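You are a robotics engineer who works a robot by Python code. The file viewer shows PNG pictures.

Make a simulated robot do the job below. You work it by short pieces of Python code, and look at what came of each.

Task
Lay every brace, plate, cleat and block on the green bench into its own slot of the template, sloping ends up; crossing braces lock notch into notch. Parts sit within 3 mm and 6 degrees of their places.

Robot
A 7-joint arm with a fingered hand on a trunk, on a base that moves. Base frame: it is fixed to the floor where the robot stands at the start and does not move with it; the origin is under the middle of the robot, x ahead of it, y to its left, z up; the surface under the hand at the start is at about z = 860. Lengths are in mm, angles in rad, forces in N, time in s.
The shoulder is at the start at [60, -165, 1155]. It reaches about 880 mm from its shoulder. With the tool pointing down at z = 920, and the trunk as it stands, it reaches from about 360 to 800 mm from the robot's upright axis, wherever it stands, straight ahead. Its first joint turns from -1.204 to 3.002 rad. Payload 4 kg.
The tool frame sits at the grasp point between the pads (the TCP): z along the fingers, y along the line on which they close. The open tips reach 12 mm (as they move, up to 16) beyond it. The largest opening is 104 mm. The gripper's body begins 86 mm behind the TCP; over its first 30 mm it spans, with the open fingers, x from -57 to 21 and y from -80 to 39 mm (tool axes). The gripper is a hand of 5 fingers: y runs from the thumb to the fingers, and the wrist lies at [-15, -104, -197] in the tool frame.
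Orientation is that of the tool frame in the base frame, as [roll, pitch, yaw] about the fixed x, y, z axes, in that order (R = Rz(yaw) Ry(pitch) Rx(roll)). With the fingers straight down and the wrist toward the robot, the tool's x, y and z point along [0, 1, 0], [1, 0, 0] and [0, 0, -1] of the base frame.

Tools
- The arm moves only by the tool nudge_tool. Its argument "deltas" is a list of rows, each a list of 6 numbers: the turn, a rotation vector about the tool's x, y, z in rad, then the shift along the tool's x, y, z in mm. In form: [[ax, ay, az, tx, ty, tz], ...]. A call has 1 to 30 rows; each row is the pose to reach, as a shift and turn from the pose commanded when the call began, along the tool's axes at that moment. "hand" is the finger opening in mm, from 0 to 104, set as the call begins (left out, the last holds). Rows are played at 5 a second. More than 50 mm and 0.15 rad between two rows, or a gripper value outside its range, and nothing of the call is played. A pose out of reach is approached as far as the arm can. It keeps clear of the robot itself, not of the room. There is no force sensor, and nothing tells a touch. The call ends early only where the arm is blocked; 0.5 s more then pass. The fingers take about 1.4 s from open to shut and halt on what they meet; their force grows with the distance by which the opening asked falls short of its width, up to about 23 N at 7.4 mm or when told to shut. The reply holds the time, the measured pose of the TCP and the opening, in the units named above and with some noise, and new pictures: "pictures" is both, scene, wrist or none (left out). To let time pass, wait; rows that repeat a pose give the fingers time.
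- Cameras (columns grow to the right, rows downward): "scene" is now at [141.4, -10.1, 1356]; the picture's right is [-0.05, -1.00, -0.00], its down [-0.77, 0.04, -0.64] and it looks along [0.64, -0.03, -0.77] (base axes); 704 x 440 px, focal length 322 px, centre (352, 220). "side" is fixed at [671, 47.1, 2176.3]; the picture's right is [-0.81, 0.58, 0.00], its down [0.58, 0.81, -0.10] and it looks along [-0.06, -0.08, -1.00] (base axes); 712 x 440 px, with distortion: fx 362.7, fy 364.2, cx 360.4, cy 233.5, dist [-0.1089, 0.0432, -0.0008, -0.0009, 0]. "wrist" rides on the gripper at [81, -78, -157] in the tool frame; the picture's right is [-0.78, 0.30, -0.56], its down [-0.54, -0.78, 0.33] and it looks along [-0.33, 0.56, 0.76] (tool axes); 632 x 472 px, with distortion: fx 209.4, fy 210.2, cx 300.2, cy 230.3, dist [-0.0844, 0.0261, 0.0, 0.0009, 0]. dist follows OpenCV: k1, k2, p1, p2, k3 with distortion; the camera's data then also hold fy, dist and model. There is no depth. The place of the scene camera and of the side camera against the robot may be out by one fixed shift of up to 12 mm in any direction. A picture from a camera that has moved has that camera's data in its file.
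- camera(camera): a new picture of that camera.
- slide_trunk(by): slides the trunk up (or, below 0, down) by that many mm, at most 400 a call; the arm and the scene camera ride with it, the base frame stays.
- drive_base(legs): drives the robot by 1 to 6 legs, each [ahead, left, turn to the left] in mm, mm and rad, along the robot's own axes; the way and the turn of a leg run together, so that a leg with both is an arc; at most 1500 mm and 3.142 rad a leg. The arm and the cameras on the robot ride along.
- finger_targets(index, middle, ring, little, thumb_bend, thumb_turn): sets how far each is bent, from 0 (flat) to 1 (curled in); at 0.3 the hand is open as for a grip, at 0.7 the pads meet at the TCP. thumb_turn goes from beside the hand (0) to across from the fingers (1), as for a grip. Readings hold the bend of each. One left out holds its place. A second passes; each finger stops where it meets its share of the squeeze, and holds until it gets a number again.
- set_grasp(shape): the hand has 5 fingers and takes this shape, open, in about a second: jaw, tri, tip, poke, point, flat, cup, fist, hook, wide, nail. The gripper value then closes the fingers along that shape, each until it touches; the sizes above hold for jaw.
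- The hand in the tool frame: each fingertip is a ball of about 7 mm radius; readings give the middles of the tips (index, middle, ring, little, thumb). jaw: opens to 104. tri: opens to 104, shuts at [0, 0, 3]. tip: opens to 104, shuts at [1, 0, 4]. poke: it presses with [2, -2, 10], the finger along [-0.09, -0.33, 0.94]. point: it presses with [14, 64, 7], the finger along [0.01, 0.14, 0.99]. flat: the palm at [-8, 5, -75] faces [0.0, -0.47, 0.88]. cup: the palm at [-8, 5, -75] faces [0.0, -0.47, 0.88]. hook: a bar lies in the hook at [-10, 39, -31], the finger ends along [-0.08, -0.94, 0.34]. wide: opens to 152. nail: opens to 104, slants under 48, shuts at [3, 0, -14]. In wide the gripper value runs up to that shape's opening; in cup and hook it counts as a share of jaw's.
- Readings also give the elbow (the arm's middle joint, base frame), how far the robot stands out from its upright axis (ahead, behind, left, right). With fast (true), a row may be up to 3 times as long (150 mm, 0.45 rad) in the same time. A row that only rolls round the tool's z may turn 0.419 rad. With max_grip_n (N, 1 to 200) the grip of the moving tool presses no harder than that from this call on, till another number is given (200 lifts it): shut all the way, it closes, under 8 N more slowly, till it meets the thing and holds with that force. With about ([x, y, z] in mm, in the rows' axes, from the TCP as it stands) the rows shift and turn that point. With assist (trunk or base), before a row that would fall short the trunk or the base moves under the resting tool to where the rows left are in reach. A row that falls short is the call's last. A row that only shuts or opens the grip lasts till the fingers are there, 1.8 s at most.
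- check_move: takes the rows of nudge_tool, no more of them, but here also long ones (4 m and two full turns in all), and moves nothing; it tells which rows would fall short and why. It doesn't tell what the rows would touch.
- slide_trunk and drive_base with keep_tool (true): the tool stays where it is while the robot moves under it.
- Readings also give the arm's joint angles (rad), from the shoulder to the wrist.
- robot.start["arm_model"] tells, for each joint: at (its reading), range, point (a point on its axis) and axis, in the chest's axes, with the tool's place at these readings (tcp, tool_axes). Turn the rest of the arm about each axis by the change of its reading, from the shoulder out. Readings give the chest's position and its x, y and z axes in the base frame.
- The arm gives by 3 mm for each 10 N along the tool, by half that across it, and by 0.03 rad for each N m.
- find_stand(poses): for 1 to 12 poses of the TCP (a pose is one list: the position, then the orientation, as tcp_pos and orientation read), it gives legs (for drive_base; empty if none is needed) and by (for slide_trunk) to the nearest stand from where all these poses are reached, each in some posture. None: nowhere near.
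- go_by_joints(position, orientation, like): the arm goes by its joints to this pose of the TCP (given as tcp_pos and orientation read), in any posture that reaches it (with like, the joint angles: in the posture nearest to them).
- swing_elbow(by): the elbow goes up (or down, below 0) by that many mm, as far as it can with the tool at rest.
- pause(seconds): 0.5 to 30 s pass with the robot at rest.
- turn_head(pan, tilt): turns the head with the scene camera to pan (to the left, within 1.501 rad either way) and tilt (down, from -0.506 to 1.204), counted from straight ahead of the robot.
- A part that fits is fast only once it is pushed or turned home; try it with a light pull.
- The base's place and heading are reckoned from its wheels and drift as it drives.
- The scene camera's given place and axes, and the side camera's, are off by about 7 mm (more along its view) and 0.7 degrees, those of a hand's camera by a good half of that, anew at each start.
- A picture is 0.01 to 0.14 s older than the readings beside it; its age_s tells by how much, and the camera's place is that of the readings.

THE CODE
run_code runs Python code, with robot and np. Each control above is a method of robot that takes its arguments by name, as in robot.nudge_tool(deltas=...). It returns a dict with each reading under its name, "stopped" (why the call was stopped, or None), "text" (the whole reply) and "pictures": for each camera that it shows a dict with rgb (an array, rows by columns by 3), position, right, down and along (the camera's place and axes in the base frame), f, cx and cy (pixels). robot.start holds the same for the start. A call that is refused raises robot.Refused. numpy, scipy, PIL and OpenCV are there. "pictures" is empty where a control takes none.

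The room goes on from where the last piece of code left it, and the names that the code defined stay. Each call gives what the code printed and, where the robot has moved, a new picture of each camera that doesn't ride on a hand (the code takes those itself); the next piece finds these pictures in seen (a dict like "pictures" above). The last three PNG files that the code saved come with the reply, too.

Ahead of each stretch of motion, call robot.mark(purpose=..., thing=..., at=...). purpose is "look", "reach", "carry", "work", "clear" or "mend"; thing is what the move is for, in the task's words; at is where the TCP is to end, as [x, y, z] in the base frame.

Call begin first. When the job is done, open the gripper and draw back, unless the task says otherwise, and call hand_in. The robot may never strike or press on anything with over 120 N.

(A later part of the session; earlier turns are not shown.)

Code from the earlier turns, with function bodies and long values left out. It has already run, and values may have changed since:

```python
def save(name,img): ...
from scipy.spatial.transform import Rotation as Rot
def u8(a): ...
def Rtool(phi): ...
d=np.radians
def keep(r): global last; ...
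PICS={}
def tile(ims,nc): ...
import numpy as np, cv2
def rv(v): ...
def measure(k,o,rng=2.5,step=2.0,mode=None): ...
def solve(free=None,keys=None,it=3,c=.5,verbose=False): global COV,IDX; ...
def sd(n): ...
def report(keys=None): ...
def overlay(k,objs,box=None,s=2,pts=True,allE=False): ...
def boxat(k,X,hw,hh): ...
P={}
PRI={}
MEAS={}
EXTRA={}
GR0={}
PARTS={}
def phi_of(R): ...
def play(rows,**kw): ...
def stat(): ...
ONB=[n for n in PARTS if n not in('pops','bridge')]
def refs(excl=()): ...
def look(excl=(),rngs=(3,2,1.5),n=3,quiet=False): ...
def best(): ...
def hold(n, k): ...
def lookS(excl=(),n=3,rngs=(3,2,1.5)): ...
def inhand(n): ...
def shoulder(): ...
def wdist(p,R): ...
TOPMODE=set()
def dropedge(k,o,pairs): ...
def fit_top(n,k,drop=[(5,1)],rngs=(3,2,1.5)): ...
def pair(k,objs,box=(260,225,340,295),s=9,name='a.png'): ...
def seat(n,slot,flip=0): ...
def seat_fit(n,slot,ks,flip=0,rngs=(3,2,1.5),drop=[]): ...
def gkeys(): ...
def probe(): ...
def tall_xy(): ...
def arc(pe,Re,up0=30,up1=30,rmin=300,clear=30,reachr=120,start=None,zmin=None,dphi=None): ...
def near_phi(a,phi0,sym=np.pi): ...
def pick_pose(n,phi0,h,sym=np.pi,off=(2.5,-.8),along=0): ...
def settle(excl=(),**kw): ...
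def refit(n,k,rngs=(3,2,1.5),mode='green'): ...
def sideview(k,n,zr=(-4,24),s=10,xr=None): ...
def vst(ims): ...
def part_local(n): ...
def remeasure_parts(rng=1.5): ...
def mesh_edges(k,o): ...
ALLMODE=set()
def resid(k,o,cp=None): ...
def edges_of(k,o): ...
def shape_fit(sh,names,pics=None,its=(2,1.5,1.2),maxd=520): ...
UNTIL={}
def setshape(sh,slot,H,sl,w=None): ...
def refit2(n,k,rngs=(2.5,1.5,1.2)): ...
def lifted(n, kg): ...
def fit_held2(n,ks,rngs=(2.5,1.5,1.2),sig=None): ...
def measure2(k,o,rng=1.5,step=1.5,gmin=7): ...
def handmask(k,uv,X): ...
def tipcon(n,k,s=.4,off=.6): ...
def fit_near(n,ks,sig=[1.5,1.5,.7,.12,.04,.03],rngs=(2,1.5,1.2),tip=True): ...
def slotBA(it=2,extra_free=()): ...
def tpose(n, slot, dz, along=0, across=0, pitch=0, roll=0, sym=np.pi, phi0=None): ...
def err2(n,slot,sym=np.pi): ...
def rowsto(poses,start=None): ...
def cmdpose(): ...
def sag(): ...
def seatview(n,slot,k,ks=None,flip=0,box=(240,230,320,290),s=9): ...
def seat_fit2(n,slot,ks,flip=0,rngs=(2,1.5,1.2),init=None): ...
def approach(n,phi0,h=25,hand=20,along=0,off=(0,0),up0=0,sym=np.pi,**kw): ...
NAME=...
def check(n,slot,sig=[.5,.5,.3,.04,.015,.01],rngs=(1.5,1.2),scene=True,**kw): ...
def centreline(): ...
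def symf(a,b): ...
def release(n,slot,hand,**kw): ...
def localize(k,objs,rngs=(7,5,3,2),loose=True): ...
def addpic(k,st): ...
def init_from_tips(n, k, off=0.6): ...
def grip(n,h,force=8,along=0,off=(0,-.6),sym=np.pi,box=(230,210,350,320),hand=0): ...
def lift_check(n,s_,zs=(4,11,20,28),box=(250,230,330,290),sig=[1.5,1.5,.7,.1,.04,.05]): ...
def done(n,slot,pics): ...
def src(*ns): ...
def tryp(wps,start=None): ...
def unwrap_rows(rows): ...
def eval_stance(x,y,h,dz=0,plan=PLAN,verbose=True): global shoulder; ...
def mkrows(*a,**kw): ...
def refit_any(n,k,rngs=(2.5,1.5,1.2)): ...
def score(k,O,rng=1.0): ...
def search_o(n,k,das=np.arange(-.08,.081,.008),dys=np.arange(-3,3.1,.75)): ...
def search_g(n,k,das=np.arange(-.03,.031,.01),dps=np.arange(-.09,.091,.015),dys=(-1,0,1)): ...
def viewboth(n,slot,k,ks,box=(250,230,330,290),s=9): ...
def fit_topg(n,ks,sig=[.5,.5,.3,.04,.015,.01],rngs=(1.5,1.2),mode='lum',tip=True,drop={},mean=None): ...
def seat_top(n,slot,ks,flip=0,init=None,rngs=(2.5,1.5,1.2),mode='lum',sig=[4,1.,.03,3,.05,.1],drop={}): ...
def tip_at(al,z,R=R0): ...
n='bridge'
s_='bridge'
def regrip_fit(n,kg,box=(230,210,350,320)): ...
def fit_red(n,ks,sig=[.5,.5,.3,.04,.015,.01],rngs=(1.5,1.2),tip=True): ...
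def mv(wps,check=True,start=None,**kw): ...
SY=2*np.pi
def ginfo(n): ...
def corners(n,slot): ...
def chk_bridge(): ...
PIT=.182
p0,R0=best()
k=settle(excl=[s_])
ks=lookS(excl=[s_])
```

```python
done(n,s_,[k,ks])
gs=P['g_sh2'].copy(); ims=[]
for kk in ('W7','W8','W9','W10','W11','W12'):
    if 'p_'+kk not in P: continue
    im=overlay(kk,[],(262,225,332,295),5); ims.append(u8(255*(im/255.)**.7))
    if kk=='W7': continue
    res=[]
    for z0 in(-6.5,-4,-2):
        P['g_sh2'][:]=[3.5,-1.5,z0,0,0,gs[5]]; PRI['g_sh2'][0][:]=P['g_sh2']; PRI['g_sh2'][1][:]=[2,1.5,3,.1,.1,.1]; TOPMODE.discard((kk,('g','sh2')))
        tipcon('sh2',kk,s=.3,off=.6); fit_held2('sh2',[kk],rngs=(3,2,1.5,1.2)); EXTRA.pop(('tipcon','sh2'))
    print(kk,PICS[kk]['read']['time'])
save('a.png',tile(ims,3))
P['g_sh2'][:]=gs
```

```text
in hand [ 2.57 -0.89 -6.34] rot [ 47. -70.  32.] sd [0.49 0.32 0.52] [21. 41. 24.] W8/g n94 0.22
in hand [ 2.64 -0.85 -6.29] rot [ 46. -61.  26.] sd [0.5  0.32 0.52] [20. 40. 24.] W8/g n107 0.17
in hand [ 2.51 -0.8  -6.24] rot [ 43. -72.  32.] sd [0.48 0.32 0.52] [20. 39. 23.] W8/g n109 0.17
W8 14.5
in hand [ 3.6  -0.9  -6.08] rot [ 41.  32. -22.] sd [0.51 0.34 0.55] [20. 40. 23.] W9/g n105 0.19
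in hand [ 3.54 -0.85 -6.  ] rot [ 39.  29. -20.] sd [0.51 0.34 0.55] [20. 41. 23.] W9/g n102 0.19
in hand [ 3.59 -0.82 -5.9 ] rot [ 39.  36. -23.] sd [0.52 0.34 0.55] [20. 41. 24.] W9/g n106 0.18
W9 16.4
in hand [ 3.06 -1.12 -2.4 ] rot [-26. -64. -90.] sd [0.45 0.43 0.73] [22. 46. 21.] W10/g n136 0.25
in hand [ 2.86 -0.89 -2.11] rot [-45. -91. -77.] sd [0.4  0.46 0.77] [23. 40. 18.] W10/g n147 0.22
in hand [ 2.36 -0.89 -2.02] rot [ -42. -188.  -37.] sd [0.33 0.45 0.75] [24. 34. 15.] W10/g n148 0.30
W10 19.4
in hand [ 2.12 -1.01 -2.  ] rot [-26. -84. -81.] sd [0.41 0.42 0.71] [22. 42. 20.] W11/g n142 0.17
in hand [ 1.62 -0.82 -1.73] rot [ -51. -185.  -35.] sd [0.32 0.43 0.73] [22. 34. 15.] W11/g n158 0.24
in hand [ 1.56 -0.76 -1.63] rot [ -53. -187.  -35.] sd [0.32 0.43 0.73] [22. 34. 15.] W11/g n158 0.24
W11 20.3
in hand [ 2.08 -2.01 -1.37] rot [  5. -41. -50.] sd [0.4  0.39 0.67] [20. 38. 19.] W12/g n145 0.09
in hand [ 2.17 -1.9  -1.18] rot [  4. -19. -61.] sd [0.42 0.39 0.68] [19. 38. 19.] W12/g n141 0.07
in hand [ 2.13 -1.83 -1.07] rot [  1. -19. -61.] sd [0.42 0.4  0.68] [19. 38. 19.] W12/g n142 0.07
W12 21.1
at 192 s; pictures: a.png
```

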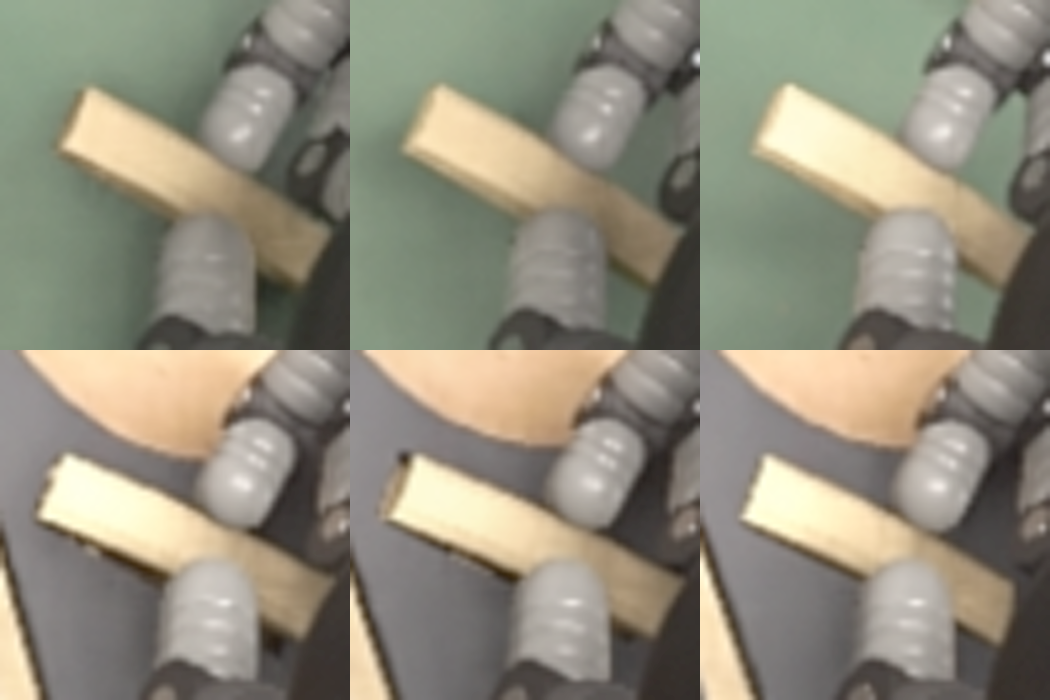

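```python
p0,R0=best()
mv([(p0+[0,0,22],R0),(p0+[25,-25,50],Rtool(phi_of(R0)))],rad=15,vmax=30)
keep(robot.set_grasp(shape='nail'))
n='sh1'; s_='shF'
def approach(n,phi0,h=25,hand=20,along=0,off=(0,0),up0=0,sym=np.pi,up1=20,**kw):
    pe,Re=pick_pose(n,phi0,h,off=off,along=along,sym=sym)
    robot.mark(purpose='reach',thing=NAME[n],at=list(pe-[0,0,12]))
    mv(arc(pe,Re,up0=up0,up1=up1,**kw),hand=hand); stat(); k=settle(excl=[n]); UNTIL[n]=list(PICS)
    (refit2 if PARTS[n][0]=='brace' else refit)(n,k); print('off',(best()[0]-pe).round(2)); return k
k=approach(n,d(85),h=9,hand=22,off=(2.6,-.5))
ks=lookS()
save('a.png',overlay(k,refs(),None,2)); pair(k,[('p',n)],(250,220,340,310),8,'b.png')
O=seatview('bridge','bridge',k,ks,box=(0,0,100,100),s=2); pair(k,[('p',n)],(250,220,340,310),8,'b.png'); save('a.png',overlay(k,refs(),None,2))
```

```text
4 rows
18 rows
t 198.5 tcp [952.5  18.8 868.6] phi 85.29 zaxis [-0.002 -0.004] open 22.0 q [ 1.1   1.12 -1.46  1.06  2.22 -0.96 -1.37] elbow [676.4, -198.6, 1186.3]
  tips [[3.1, 18.3, -14.0], [-8.7, -4.2, -47.1], [-24.9, -7.1, -56.1], [-36.4, -7.7, -61.2], [3.4, -19.3, -16.0]]
W79 corr [-3.47 -2.01 -0.78] [-0.1  0.8  5.9] sd [0.03 0.06 0.08] W79/p n411 0.55; W79/s n25 0.32
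refit sh1 [-1.755  0.115 -0.008] W79/p n109 0.25
off [ 0.49 -3.   -0.31]
at 199 s; pictures: scene, side, c.png, b.png, a.png
```

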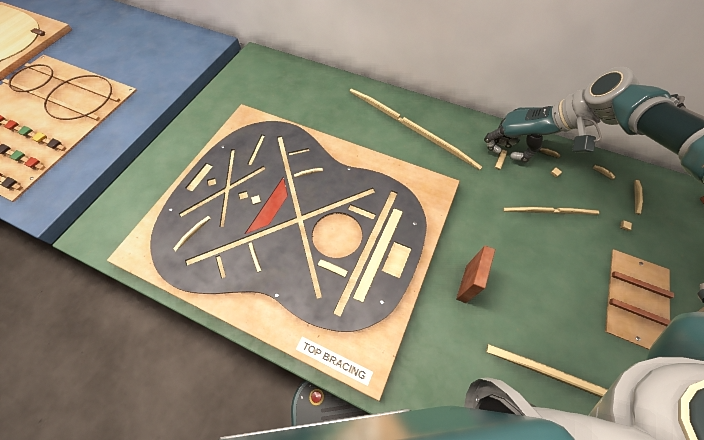

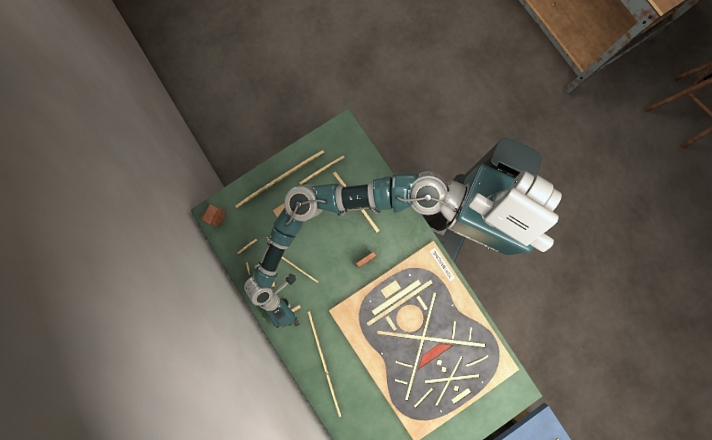

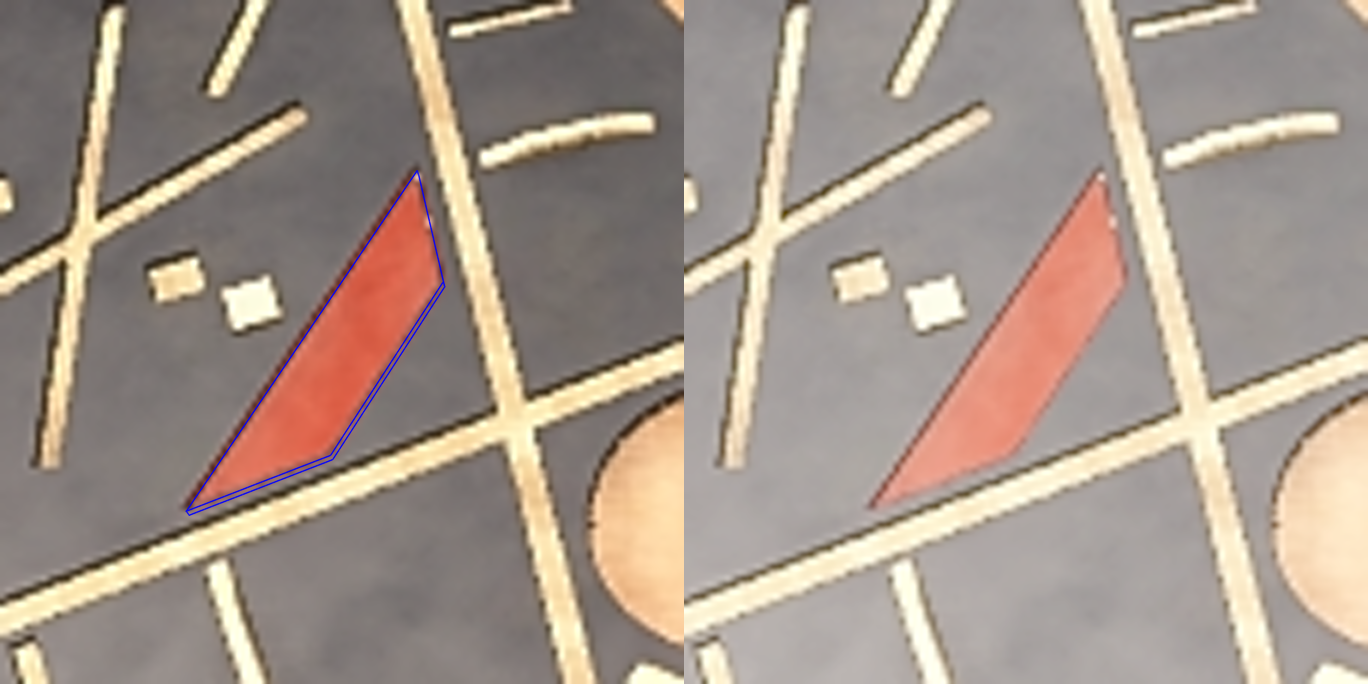

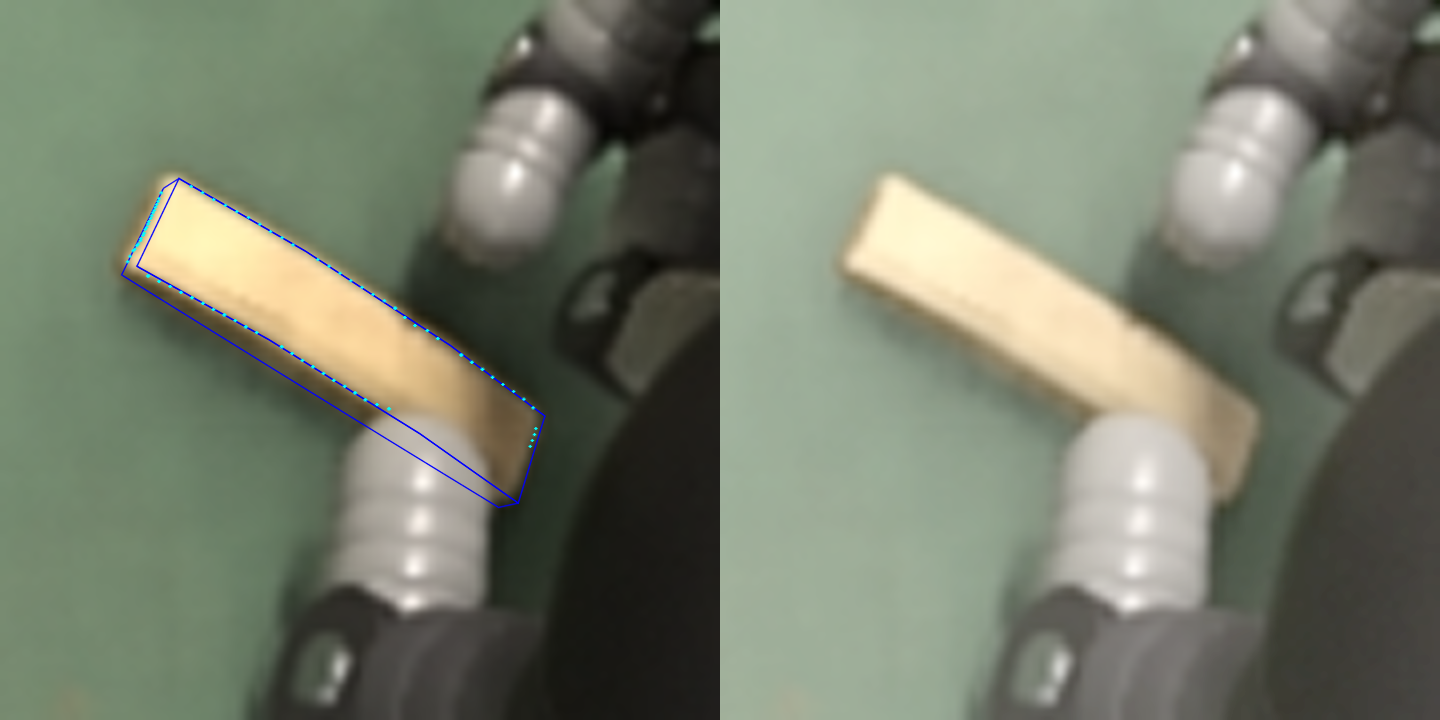

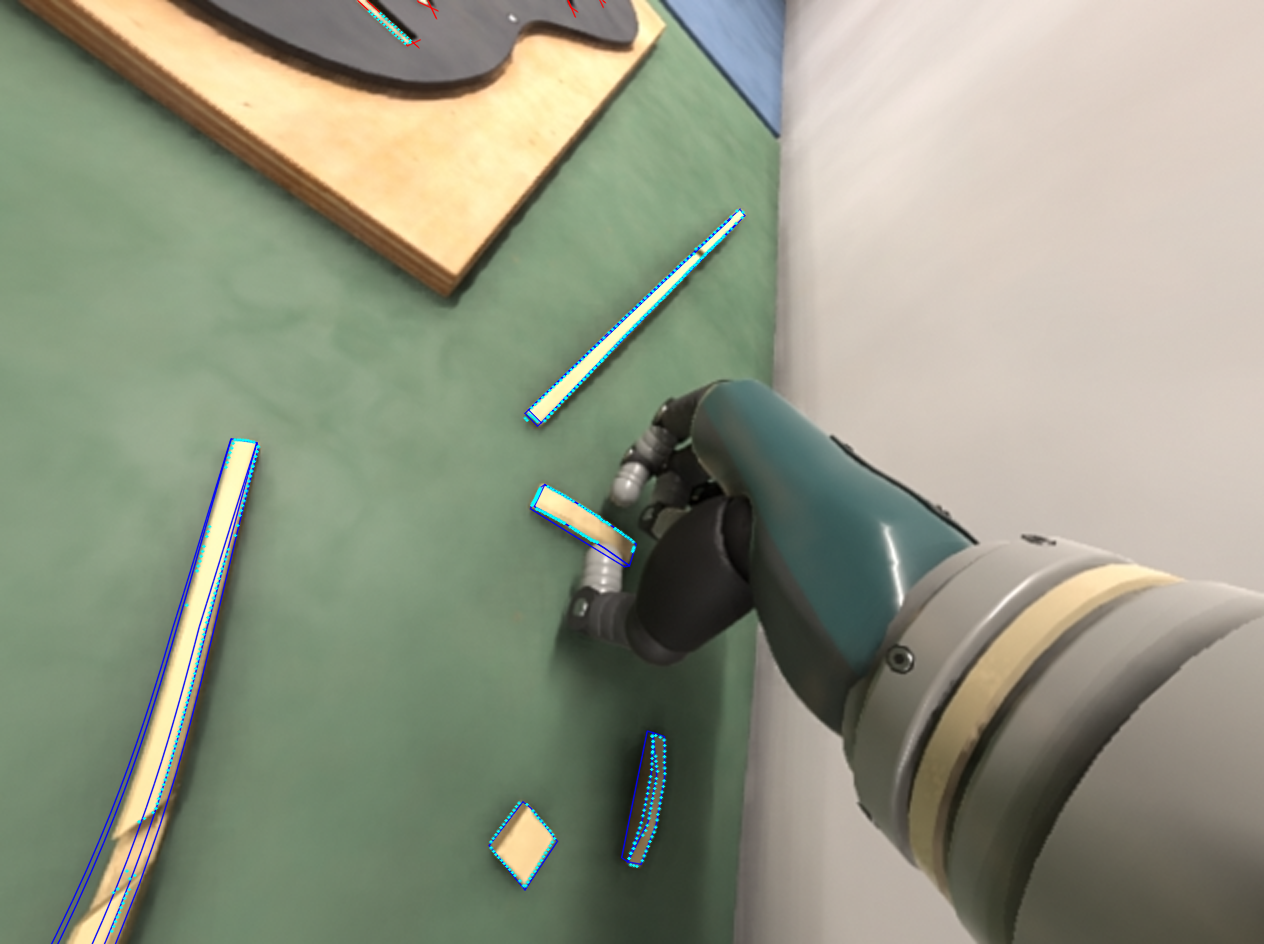

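```python
def remeas(kk,nn,rng):
    O=('p',nn)
    if PARTS[nn][0]=='brace' and rng<=2: measure2(kk,O,rng,2.)
    else: ALLMODE.discard((kk,O)); measure(kk,O,rng)
def partsBA(names,wks,sks=(),rngs=(6,4,3,2,1.5),shapes=()):
    old={a:P['o_'+a].copy() for a in names}
    for rng in rngs:
        for kk in wks:
            for nn in names: remeas(kk,nn,rng)
        for kk in sks:
            for nn in names: remeas(kk,nn,min(rng,2))
        keys=[q for q in MEAS if (q[0] in wks and (q[1][0]=='s' or (q[1][0]=='p' and q[1][1] in ONB))) or (q[1][0]=='p' and q[1][1] in names and q[0] in ['S0','S1','S3','W0','W1','W2','W3','W8','W9','W58','W59','W60','W70','W71']+list(sks)+GOODW)]
        solve(free=['p_'+a for a in wks]+['o_'+a for a in names]+['h_'+a for a in shapes],keys=keys,c=max(.35,rng/4))
    for a in wks: print(a,P['p_'+a][:3].round(2),(P['p_'+a][3:]*1e3).round(1),sd('p_'+a)[:3].round(2))
    for a in names: print(a,P['o_'+a][:3].round(3),'moved',(P['o_'+a]-old[a])[:3].round(3))
    for a in shapes: print(a,P['h_'+a].round(2))
    report([q for q in keys if q[0] in wks or q[0] in sks])
GOODW=[]
print({a:PRI['o_'+a][1][:3] for a in('xa','XA','k3','f3','sh1')})
partsBA(['xa','XA','k3','f3','sh1'],[k],['S43','S44',ks])
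save('a.png',overlay(k,refs(),(0,80,420,472),3)); pair(k,[('p',n)],(250,220,340,310),8,'b.png'); print(best()[0])
```

```text
{'xa': array([15. , 15. ,  0.2]), 'XA': array([15. , 15. ,  0.2]), 'k3': array([15. , 15. ,  0.2]), 'f3': array([15. , 15. ,  0.2]), 'sh1': array([15. , 15. ,  0.2])}
W79 [-4.19 -2.41  0.69] [-5.5 -1.3  2. ] [0.04 0.08 0.12]
xa [ 849.056 -103.412    1.927] moved [-0.102  0.858  0.004]
XA [964.04  239.488   1.251] moved [-0.261 -1.364 -0.001]
k3 [ 955.235 -102.529   -0.503] moved [-0.556 -0.434  0.039]
f3 [1008.248  -83.052    1.507] moved [ 0.815 -1.915 -0.015]
sh1 [946.582  17.506  -0.096] moved [-0.196  0.348  0.002]
S43/p n329 0.34; S44/p n424 0.35; W79/p n794 0.28; W79/s n25 0.58; S52/p n427 0.35
[950.92   13.905 870.256]
at 199 s; pictures: a.png, b.png
```

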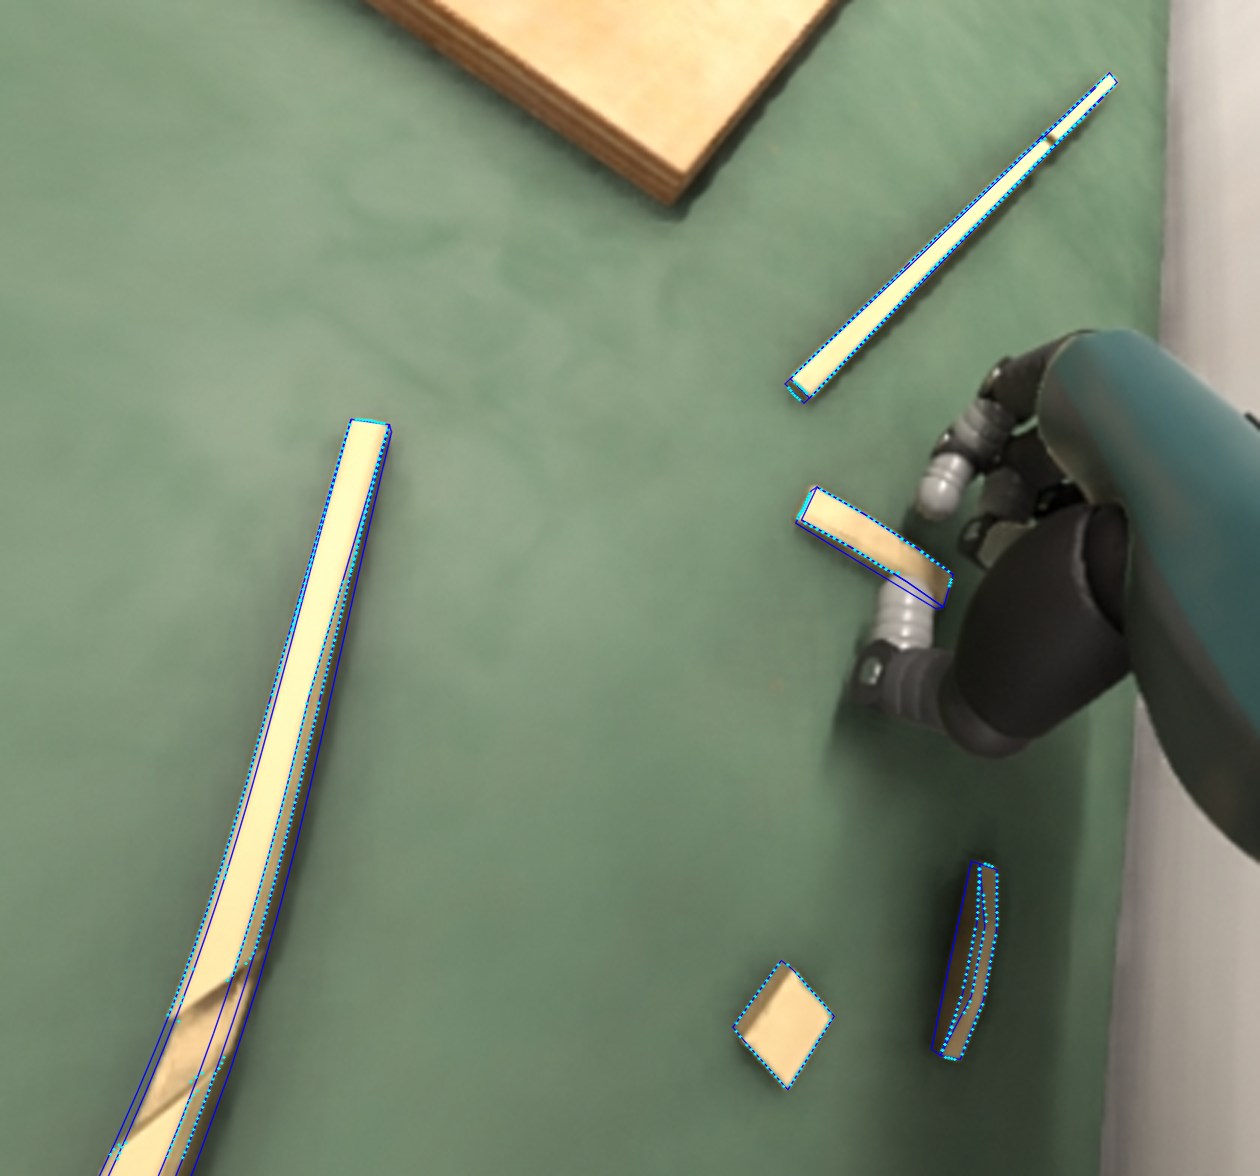

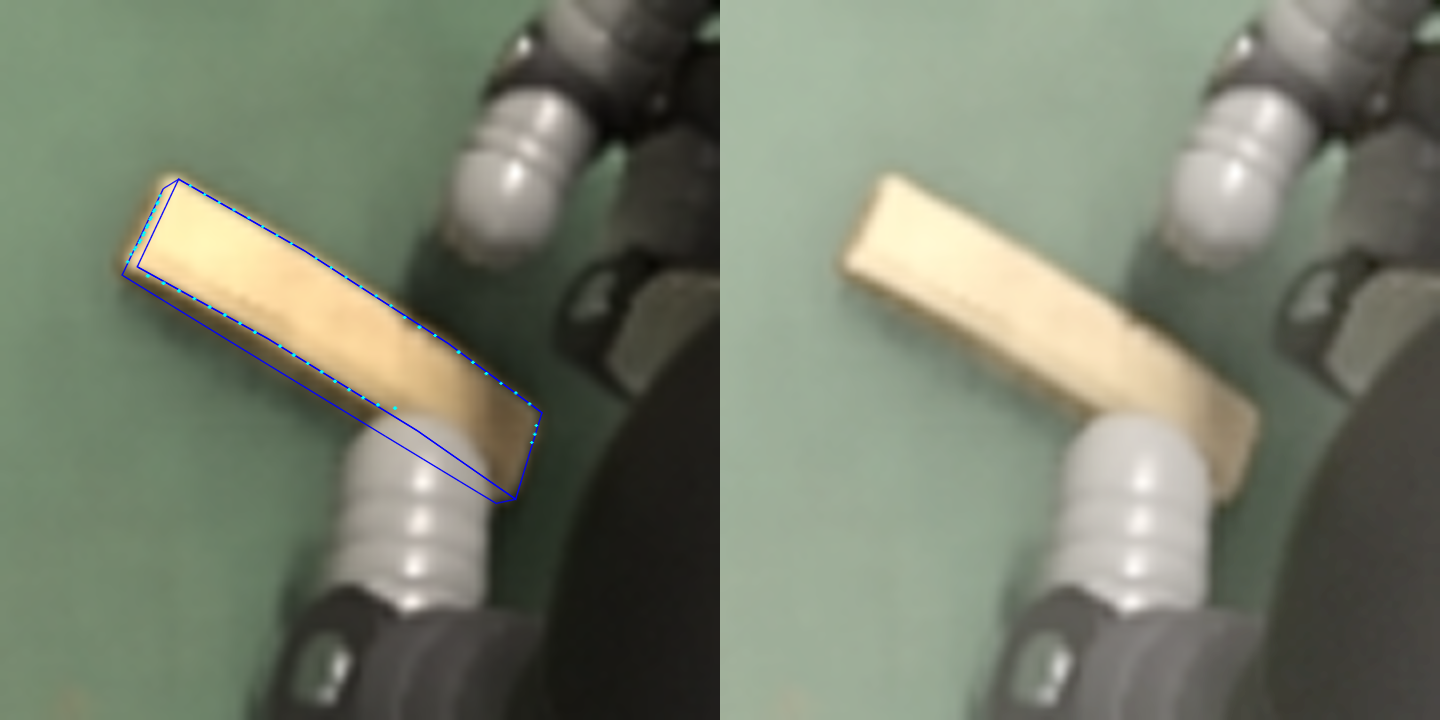

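```python
GOODW.append(k)
def nail_pose(n,z,off=(3.,-.7),roll=.035,sym=np.pi,along=0):
    o=P['o_'+n]; R=Rtool(near_phi(o[2],phi_of(best()[1]),sym)); R=rv(R[:,0]*-roll)@R
    c=np.array([o[0],o[1],P['bz'][0]])+along*R[:,0]; return c-R@np.array([off[0],off[1],z]),R
pe,Re=nail_pose(n,-3.7,along=1.2)
mv([(pe+[0,0,5],Re),(pe,Re)],vmax=6,rad=0); s0=sag()
play([[0,0,0,0,0,0]],hand=0,max_grip_n=5); stat(); print('sag',s0.round(1),sag().round(1))
kg=look(excl=[n]); print(best()[0][2]-P['bz'][0])
o=P['o_'+n].copy(); P['o_'+n][:2]+=1.4*Re[:2,0]; PRI['o_'+n][0][:]=P['o_'+n]; PRI['o_'+n][1][:3]=[2,2,.1]
for rng in (2.5,1.5,1.2):
    ALLMODE.discard((kg,('p',n))); TOPMODE.add((kg,('p',n))); measure(kg,('p',n),rng,1.2,'lum'); solve(free=['o_'+n],keys=[(kg,('p',n))],c=.4)
hold(n,kg); print('in hand',P['g_'+n][:3],Rot.from_matrix(GR0[n]).as_euler('xyz')); pair(kg,[('p',n)],(250,220,340,310),8,'b.png'); lifted(n,kg)
```

```text
4 rows
t 201.6 tcp [950.5  22.2 855.3] phi 84.21 zaxis [0.008 0.037] open 7.5 q [ 1.04  1.12 -1.43  1.04  2.28 -0.92 -1.42] elbow [675.5, -197.3, 1176.5]
  tips [[4.2, 9.8, -13.2], [-8.2, -3.9, -52.0], [-24.5, -7.1, -59.5], [-35.4, -8.2, -66.2], [3.5, -11.8, -14.6]]
sag [ 0.7  0.3 -0.2] [-0.1  0.6 -0.8]
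W80 corr [-3.53 -4.22  0.2 ] [-6.5 -0.5 -0.1] sd [0.02 0.05 0.07] W80/p n550 0.29; W80/s n15 0.61
-3.147888167918609
in hand [ 3.127 -0.317 -3.173] [ 3.108 -0.005  3.122]
at 202 s; pictures: scene, side, b.png
```

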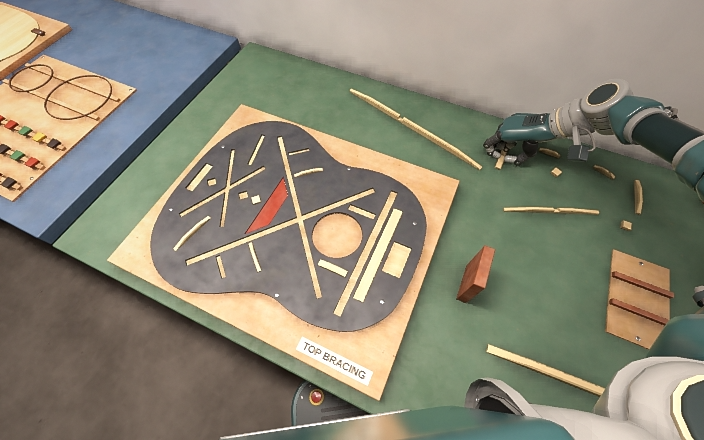

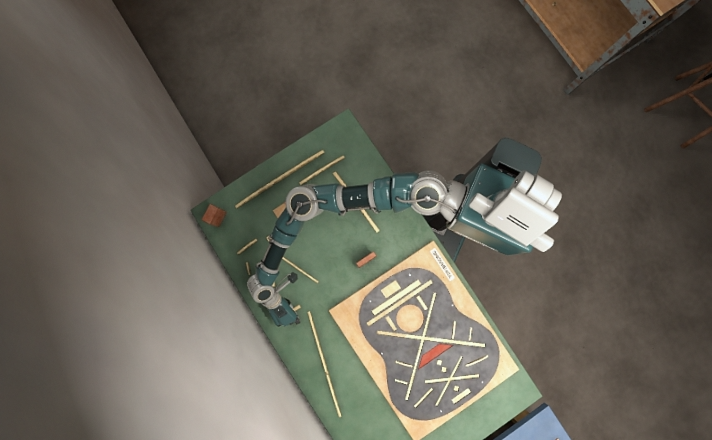

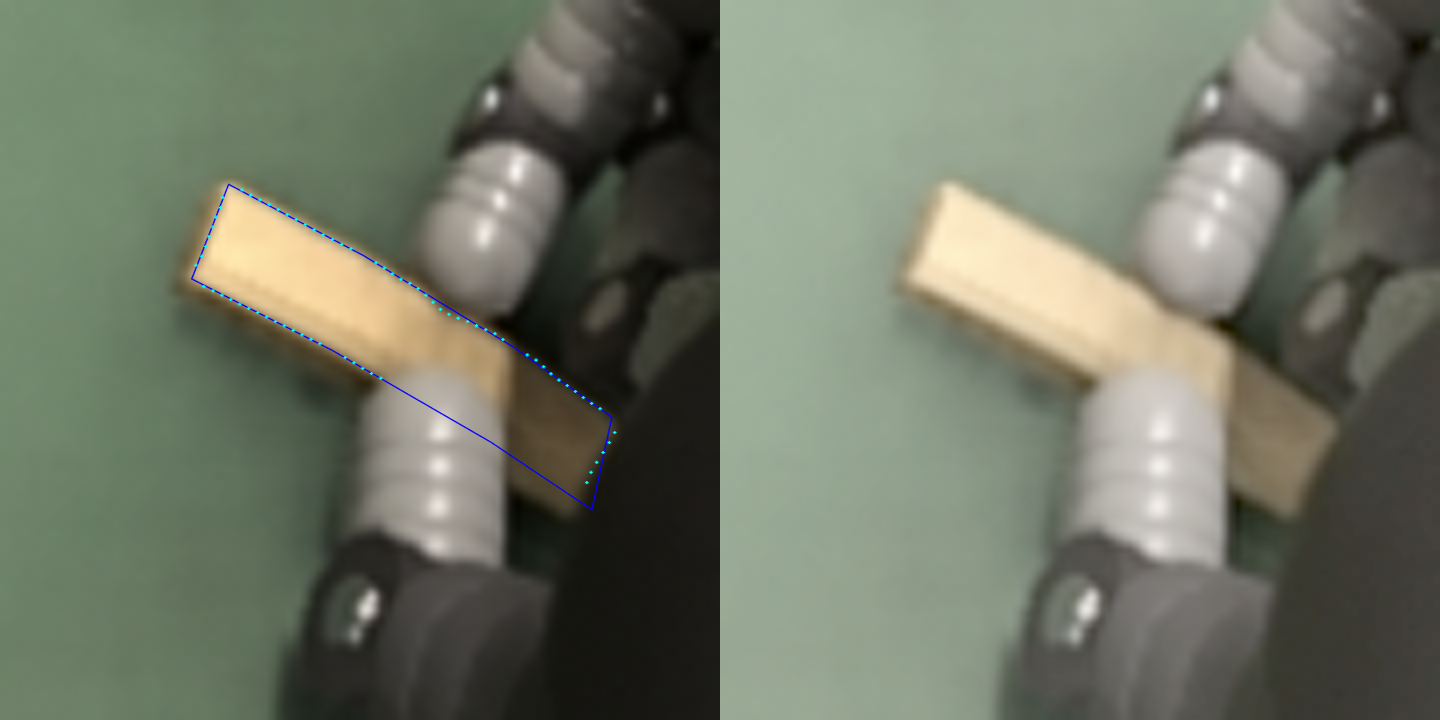

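```python
robot.mark(purpose='carry',thing=NAME[n],at=[686,258,878])
play([[0,0,0,0,0,-z] for z in (4,11,19,28)]); stat()
k=look(); ks=lookS()
fit_topg(n,[k],sig=[1.5,1.5,1.5,.06,.05,.06],rngs=(2.5,1.5,1.2))
pair(k,[('g',n)],(250,220,340,310),8,'a.png'); pair(ks,[('g',n)],boxat(ks,best()[0],25,25),12,'b.png')
```

```text
t 202.8 tcp [949.8  23.1 883.4] phi 84.14 zaxis [0.005 0.047] open 7.5 q [ 1.08  1.16 -1.41  1.11  2.25 -0.95 -1.36] elbow [671.6, -208.8, 1189.7]
  tips [[4.2, 9.8, -13.2], [-7.8, -3.2, -57.8], [-25.1, -4.7, -63.5], [-36.7, -5.1, -69.2], [3.5, -11.8, -14.6]]
W81 corr [-3.43 -4.   -0.88] [-6.3 -2.4  0.3] sd [0.04 0.06 0.07] W81/p n404 0.26; W81/s n79 0.51
in hand [ 3.6  -0.43 -2.71] rot [ -4.  -6. -47.] sd [0.4  0.46 0.73] [25. 14.  9.] W81/g n64 0.14
at 203 s; pictures: scene, side, a.png, b.png
```

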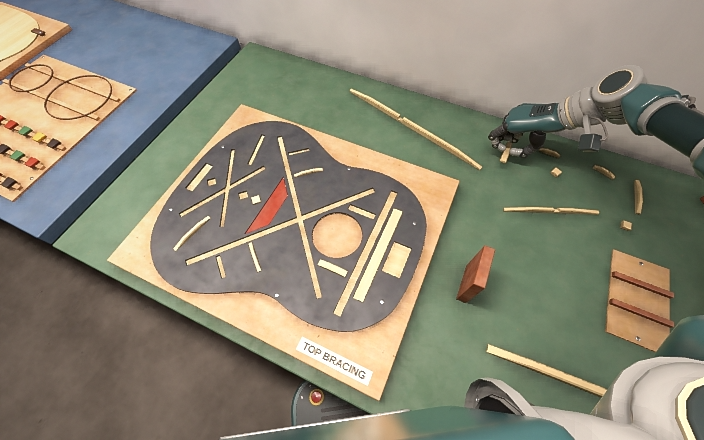

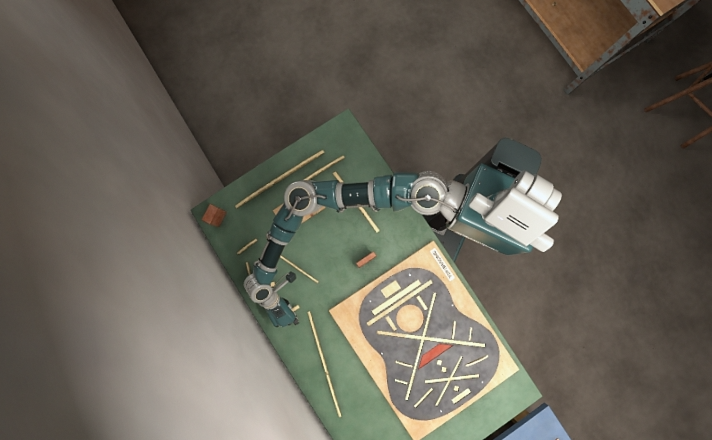

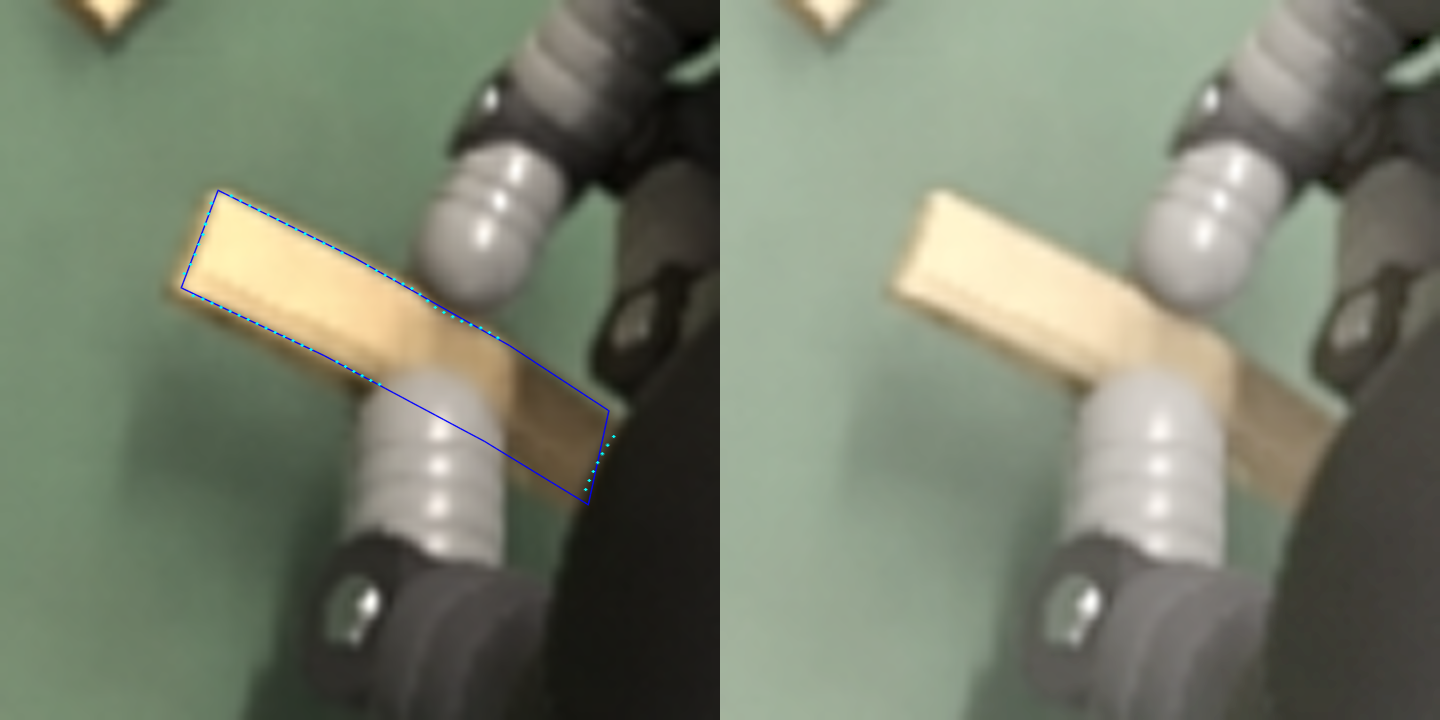

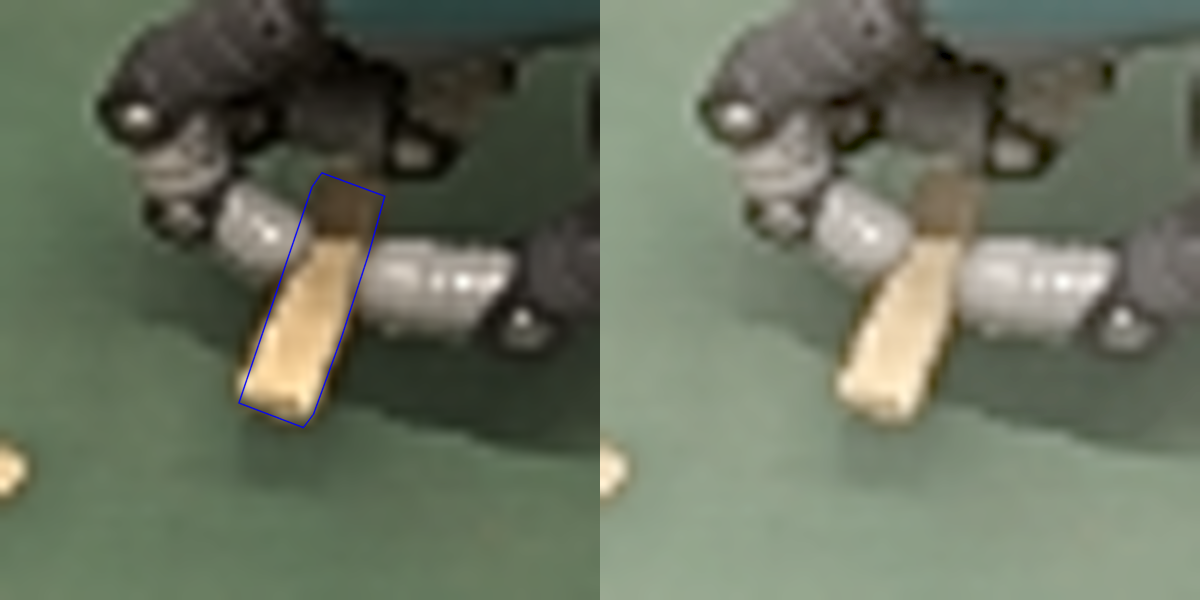

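```python
PIT=.07; ROL=.0
pe,Re=tpose(n,s_,4+6.5+28*PIT,0,0,PIT,ROL,phi0=d(-2)); w=arc(pe,Re,up0=0,up1=15); print(np.array([q[0] for q in w]).round(0)[[0,1,2,6,-3,-2,-1]],Re[:,2])
mv(w); stat()
k=settle(excl=[s_]); ks=lookS(excl=[s_],n=4)
fit_topg(n,[k],sig=[1.5,1.5,1.5,.06,.06,.06],rngs=(3,2,1.5,1.2)); e=err2(n,s_)
viewboth(n,s_,k,ks,box=(250,225,340,305),s=8)
```

```text
[[938.  50. 892.]
 [927.  88. 900.]
 [913. 122. 907.]
 [833. 221. 920.]
 [719. 263. 909.]
 [686. 254. 905.]
 [686. 254. 890.]] [-0.006 -0.064 -0.998]
19 rows
t 207.0 tcp [687.9 257.6 890.5] phi -4.66 zaxis [-0.003 -0.057] open 6.9 q [ 1.12  0.57 -1.66  2.07  0.55 -1.86  2.07] elbow [713.6, -24.5, 1128.2]
  tips [[4.1, 8.9, -14.1], [-7.8, -3.2, -57.8], [-25.1, -4.7, -63.5], [-36.7, -5.1, -69.2], [3.5, -11.8, -14.6]]
W82 corr [-1.21 -1.47  0.03] [-2.4  0.4 -0.2] sd [0.02 0.02 0.03] W82/p n255 0.30; W82/s n917 0.15
in hand [ 4.06 -0.51 -1.81] rot [-41. -53. -44.] sd [0.42 0.49 0.79] [25. 16.  8.] W82/g n79 0.09
ERR along 3.08 across 0.56 (ends +0.52/-0.60) h 11.73 (ends 8.57/14.90) yaw -1.5 pitch 112 roll -39
at 207 s; pictures: scene, side, a.png, c.png
```

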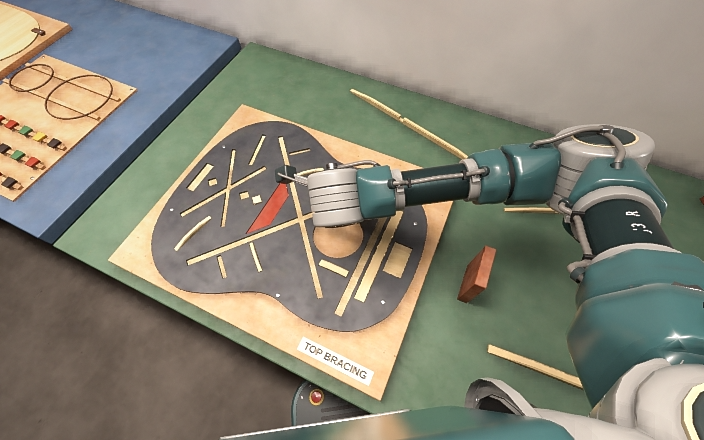

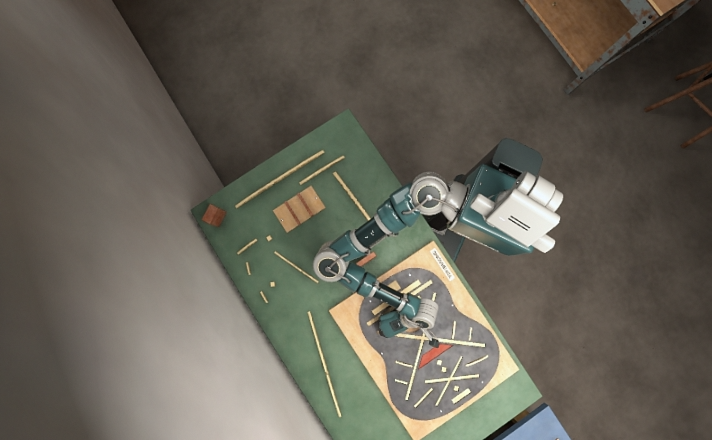

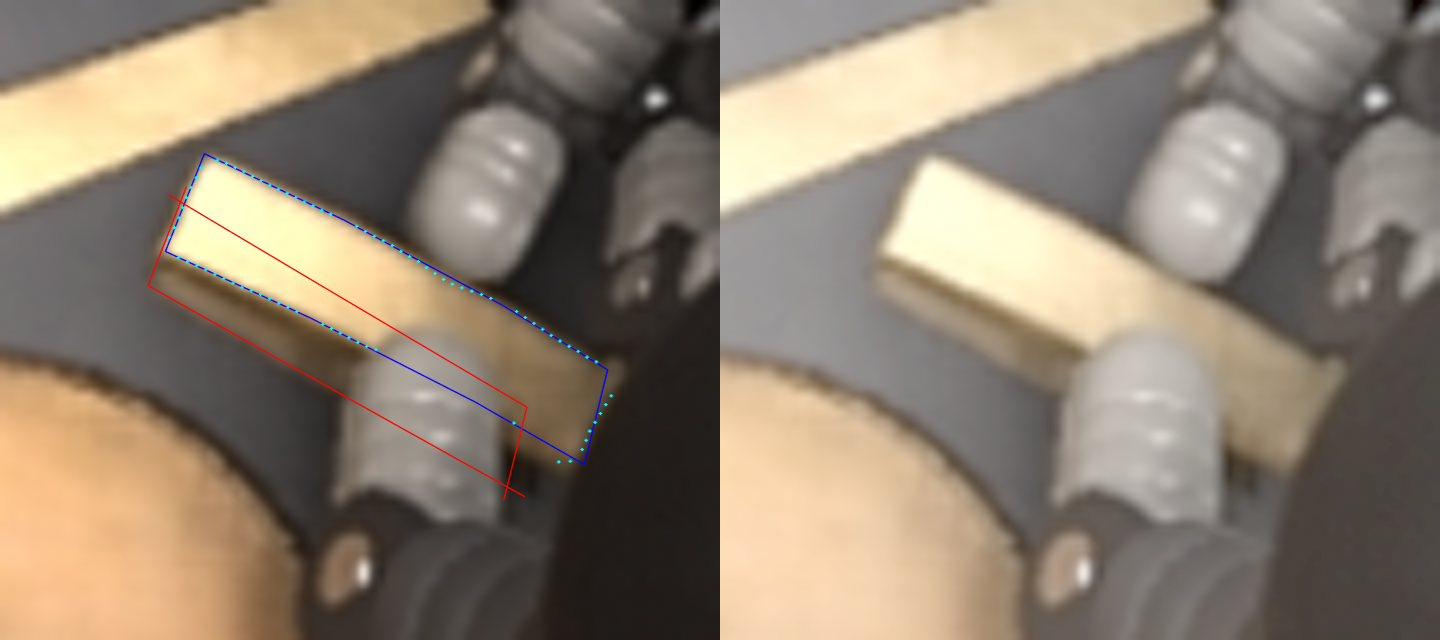

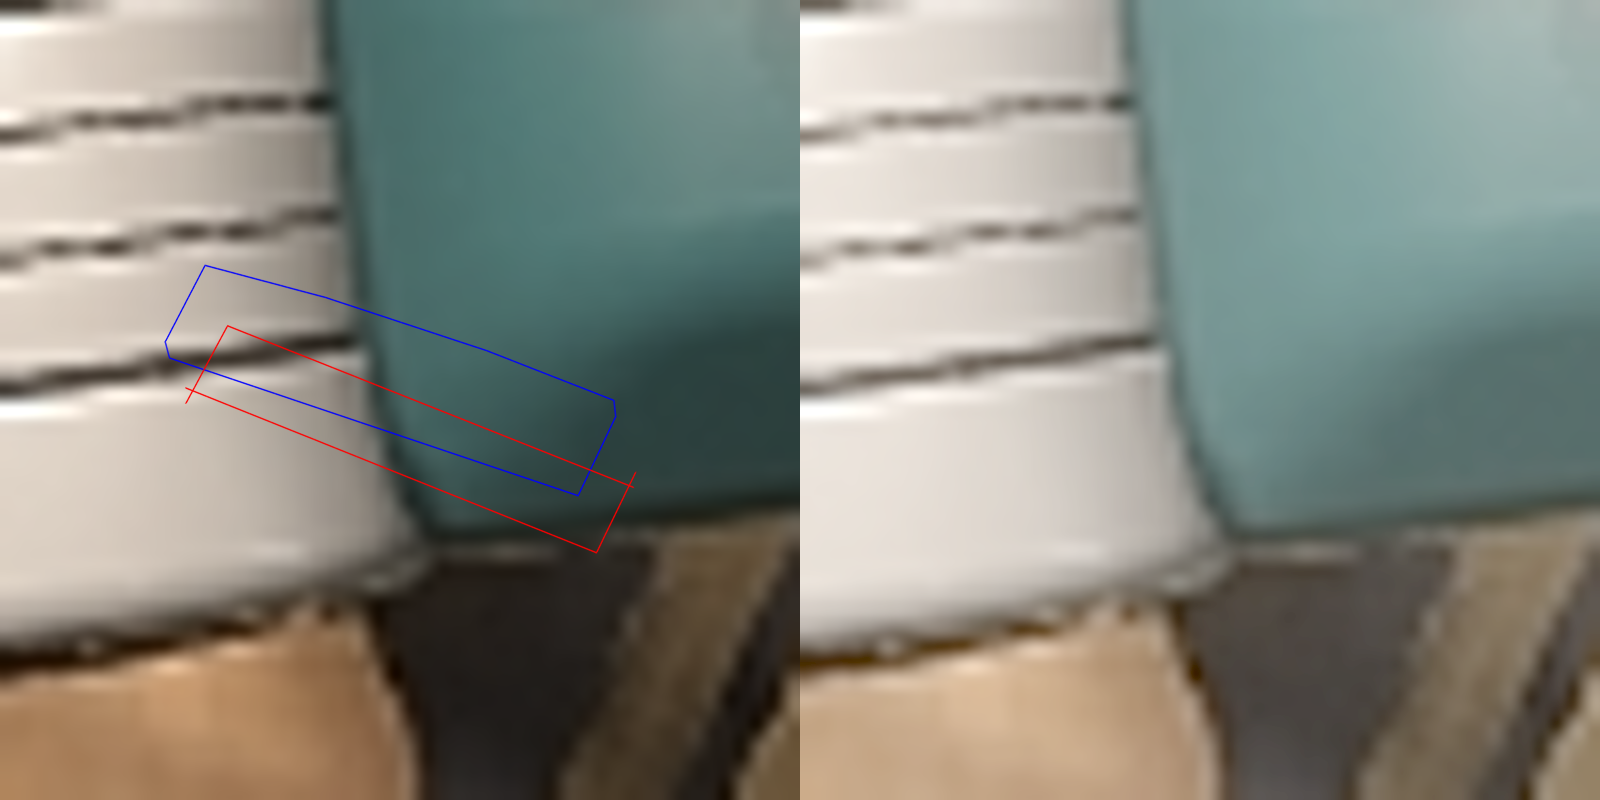

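```python
print(GR0[n].round(2))
DR={'W':[(1,5),(9,13)][1:] if GR0[n][0,0]<0 else [(1,5)]}
print(DR)
fit_topg(n,[k],sig=[1.,1.,1.,.04,.04,.04],rngs=(1.5,1.2),drop=DR); e=err2(n,s_)
PIT=.10
mv([tpose(n,s_,5.3+28*PIT,-.4,0,PIT,-.0)],vmax=3.5,wmax=.03); stat()
k=settle(excl=[s_]); ks=lookS(excl=[s_],n=2)
fit_topg(n,[k],sig=[.7,.7,.7,.04,.04,.04],rngs=(2,1.5,1.2),drop=DR); e=err2(n,s_)
pair(k,[('g',n),('s',s_)],(255,235,335,300),9)
```

```text
[[-1.    0.02 -0.  ]
 [ 0.02  1.    0.03]
 [ 0.    0.03 -1.  ]]
{'W': [(9, 13)]}
in hand [ 3.94 -0.42 -1.67] rot [-45. -59. -41.] sd [0.42 0.4  0.66] [21. 29. 14.] W82/g n72 0.08
ERR along 2.95 across 0.65 (ends +0.70/-0.61) h 11.59 (ends 8.25/14.94) yaw 1.6 pitch 118 roll -43
3 rows
t 208.5 tcp [687.1 254.3 886.3] phi -5.06 zaxis [-0.047 -0.038] open 6.8 q [ 1.11  0.6  -1.64  2.08  0.58 -1.82  2.06] elbow [717.0, -35.9, 1131.0]
  tips [[4.1, 8.9, -14.1], [-7.8, -3.2, -57.8], [-25.1, -4.7, -63.5], [-36.7, -5.1, -69.2], [3.5, -11.8, -14.6]]
W83 corr [-1.83 -1.15  0.35] [-1.9  1.  -0.2] sd [0.02 0.02 0.03] W83/p n306 0.36; W83/s n925 0.16
in hand [ 3.59 -0.16 -1.7 ] rot [-10. -10.   6.] sd [0.38 0.31 0.49] [18. 26. 14.] W83/g n74 0.11
ERR along -1.32 across 0.92 (ends +2.40/--0.56) h 8.23 (ends 6.70/9.77) yaw 52.3 pitch 54 roll 33
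at 209 s; pictures: scene, side, a.png
```

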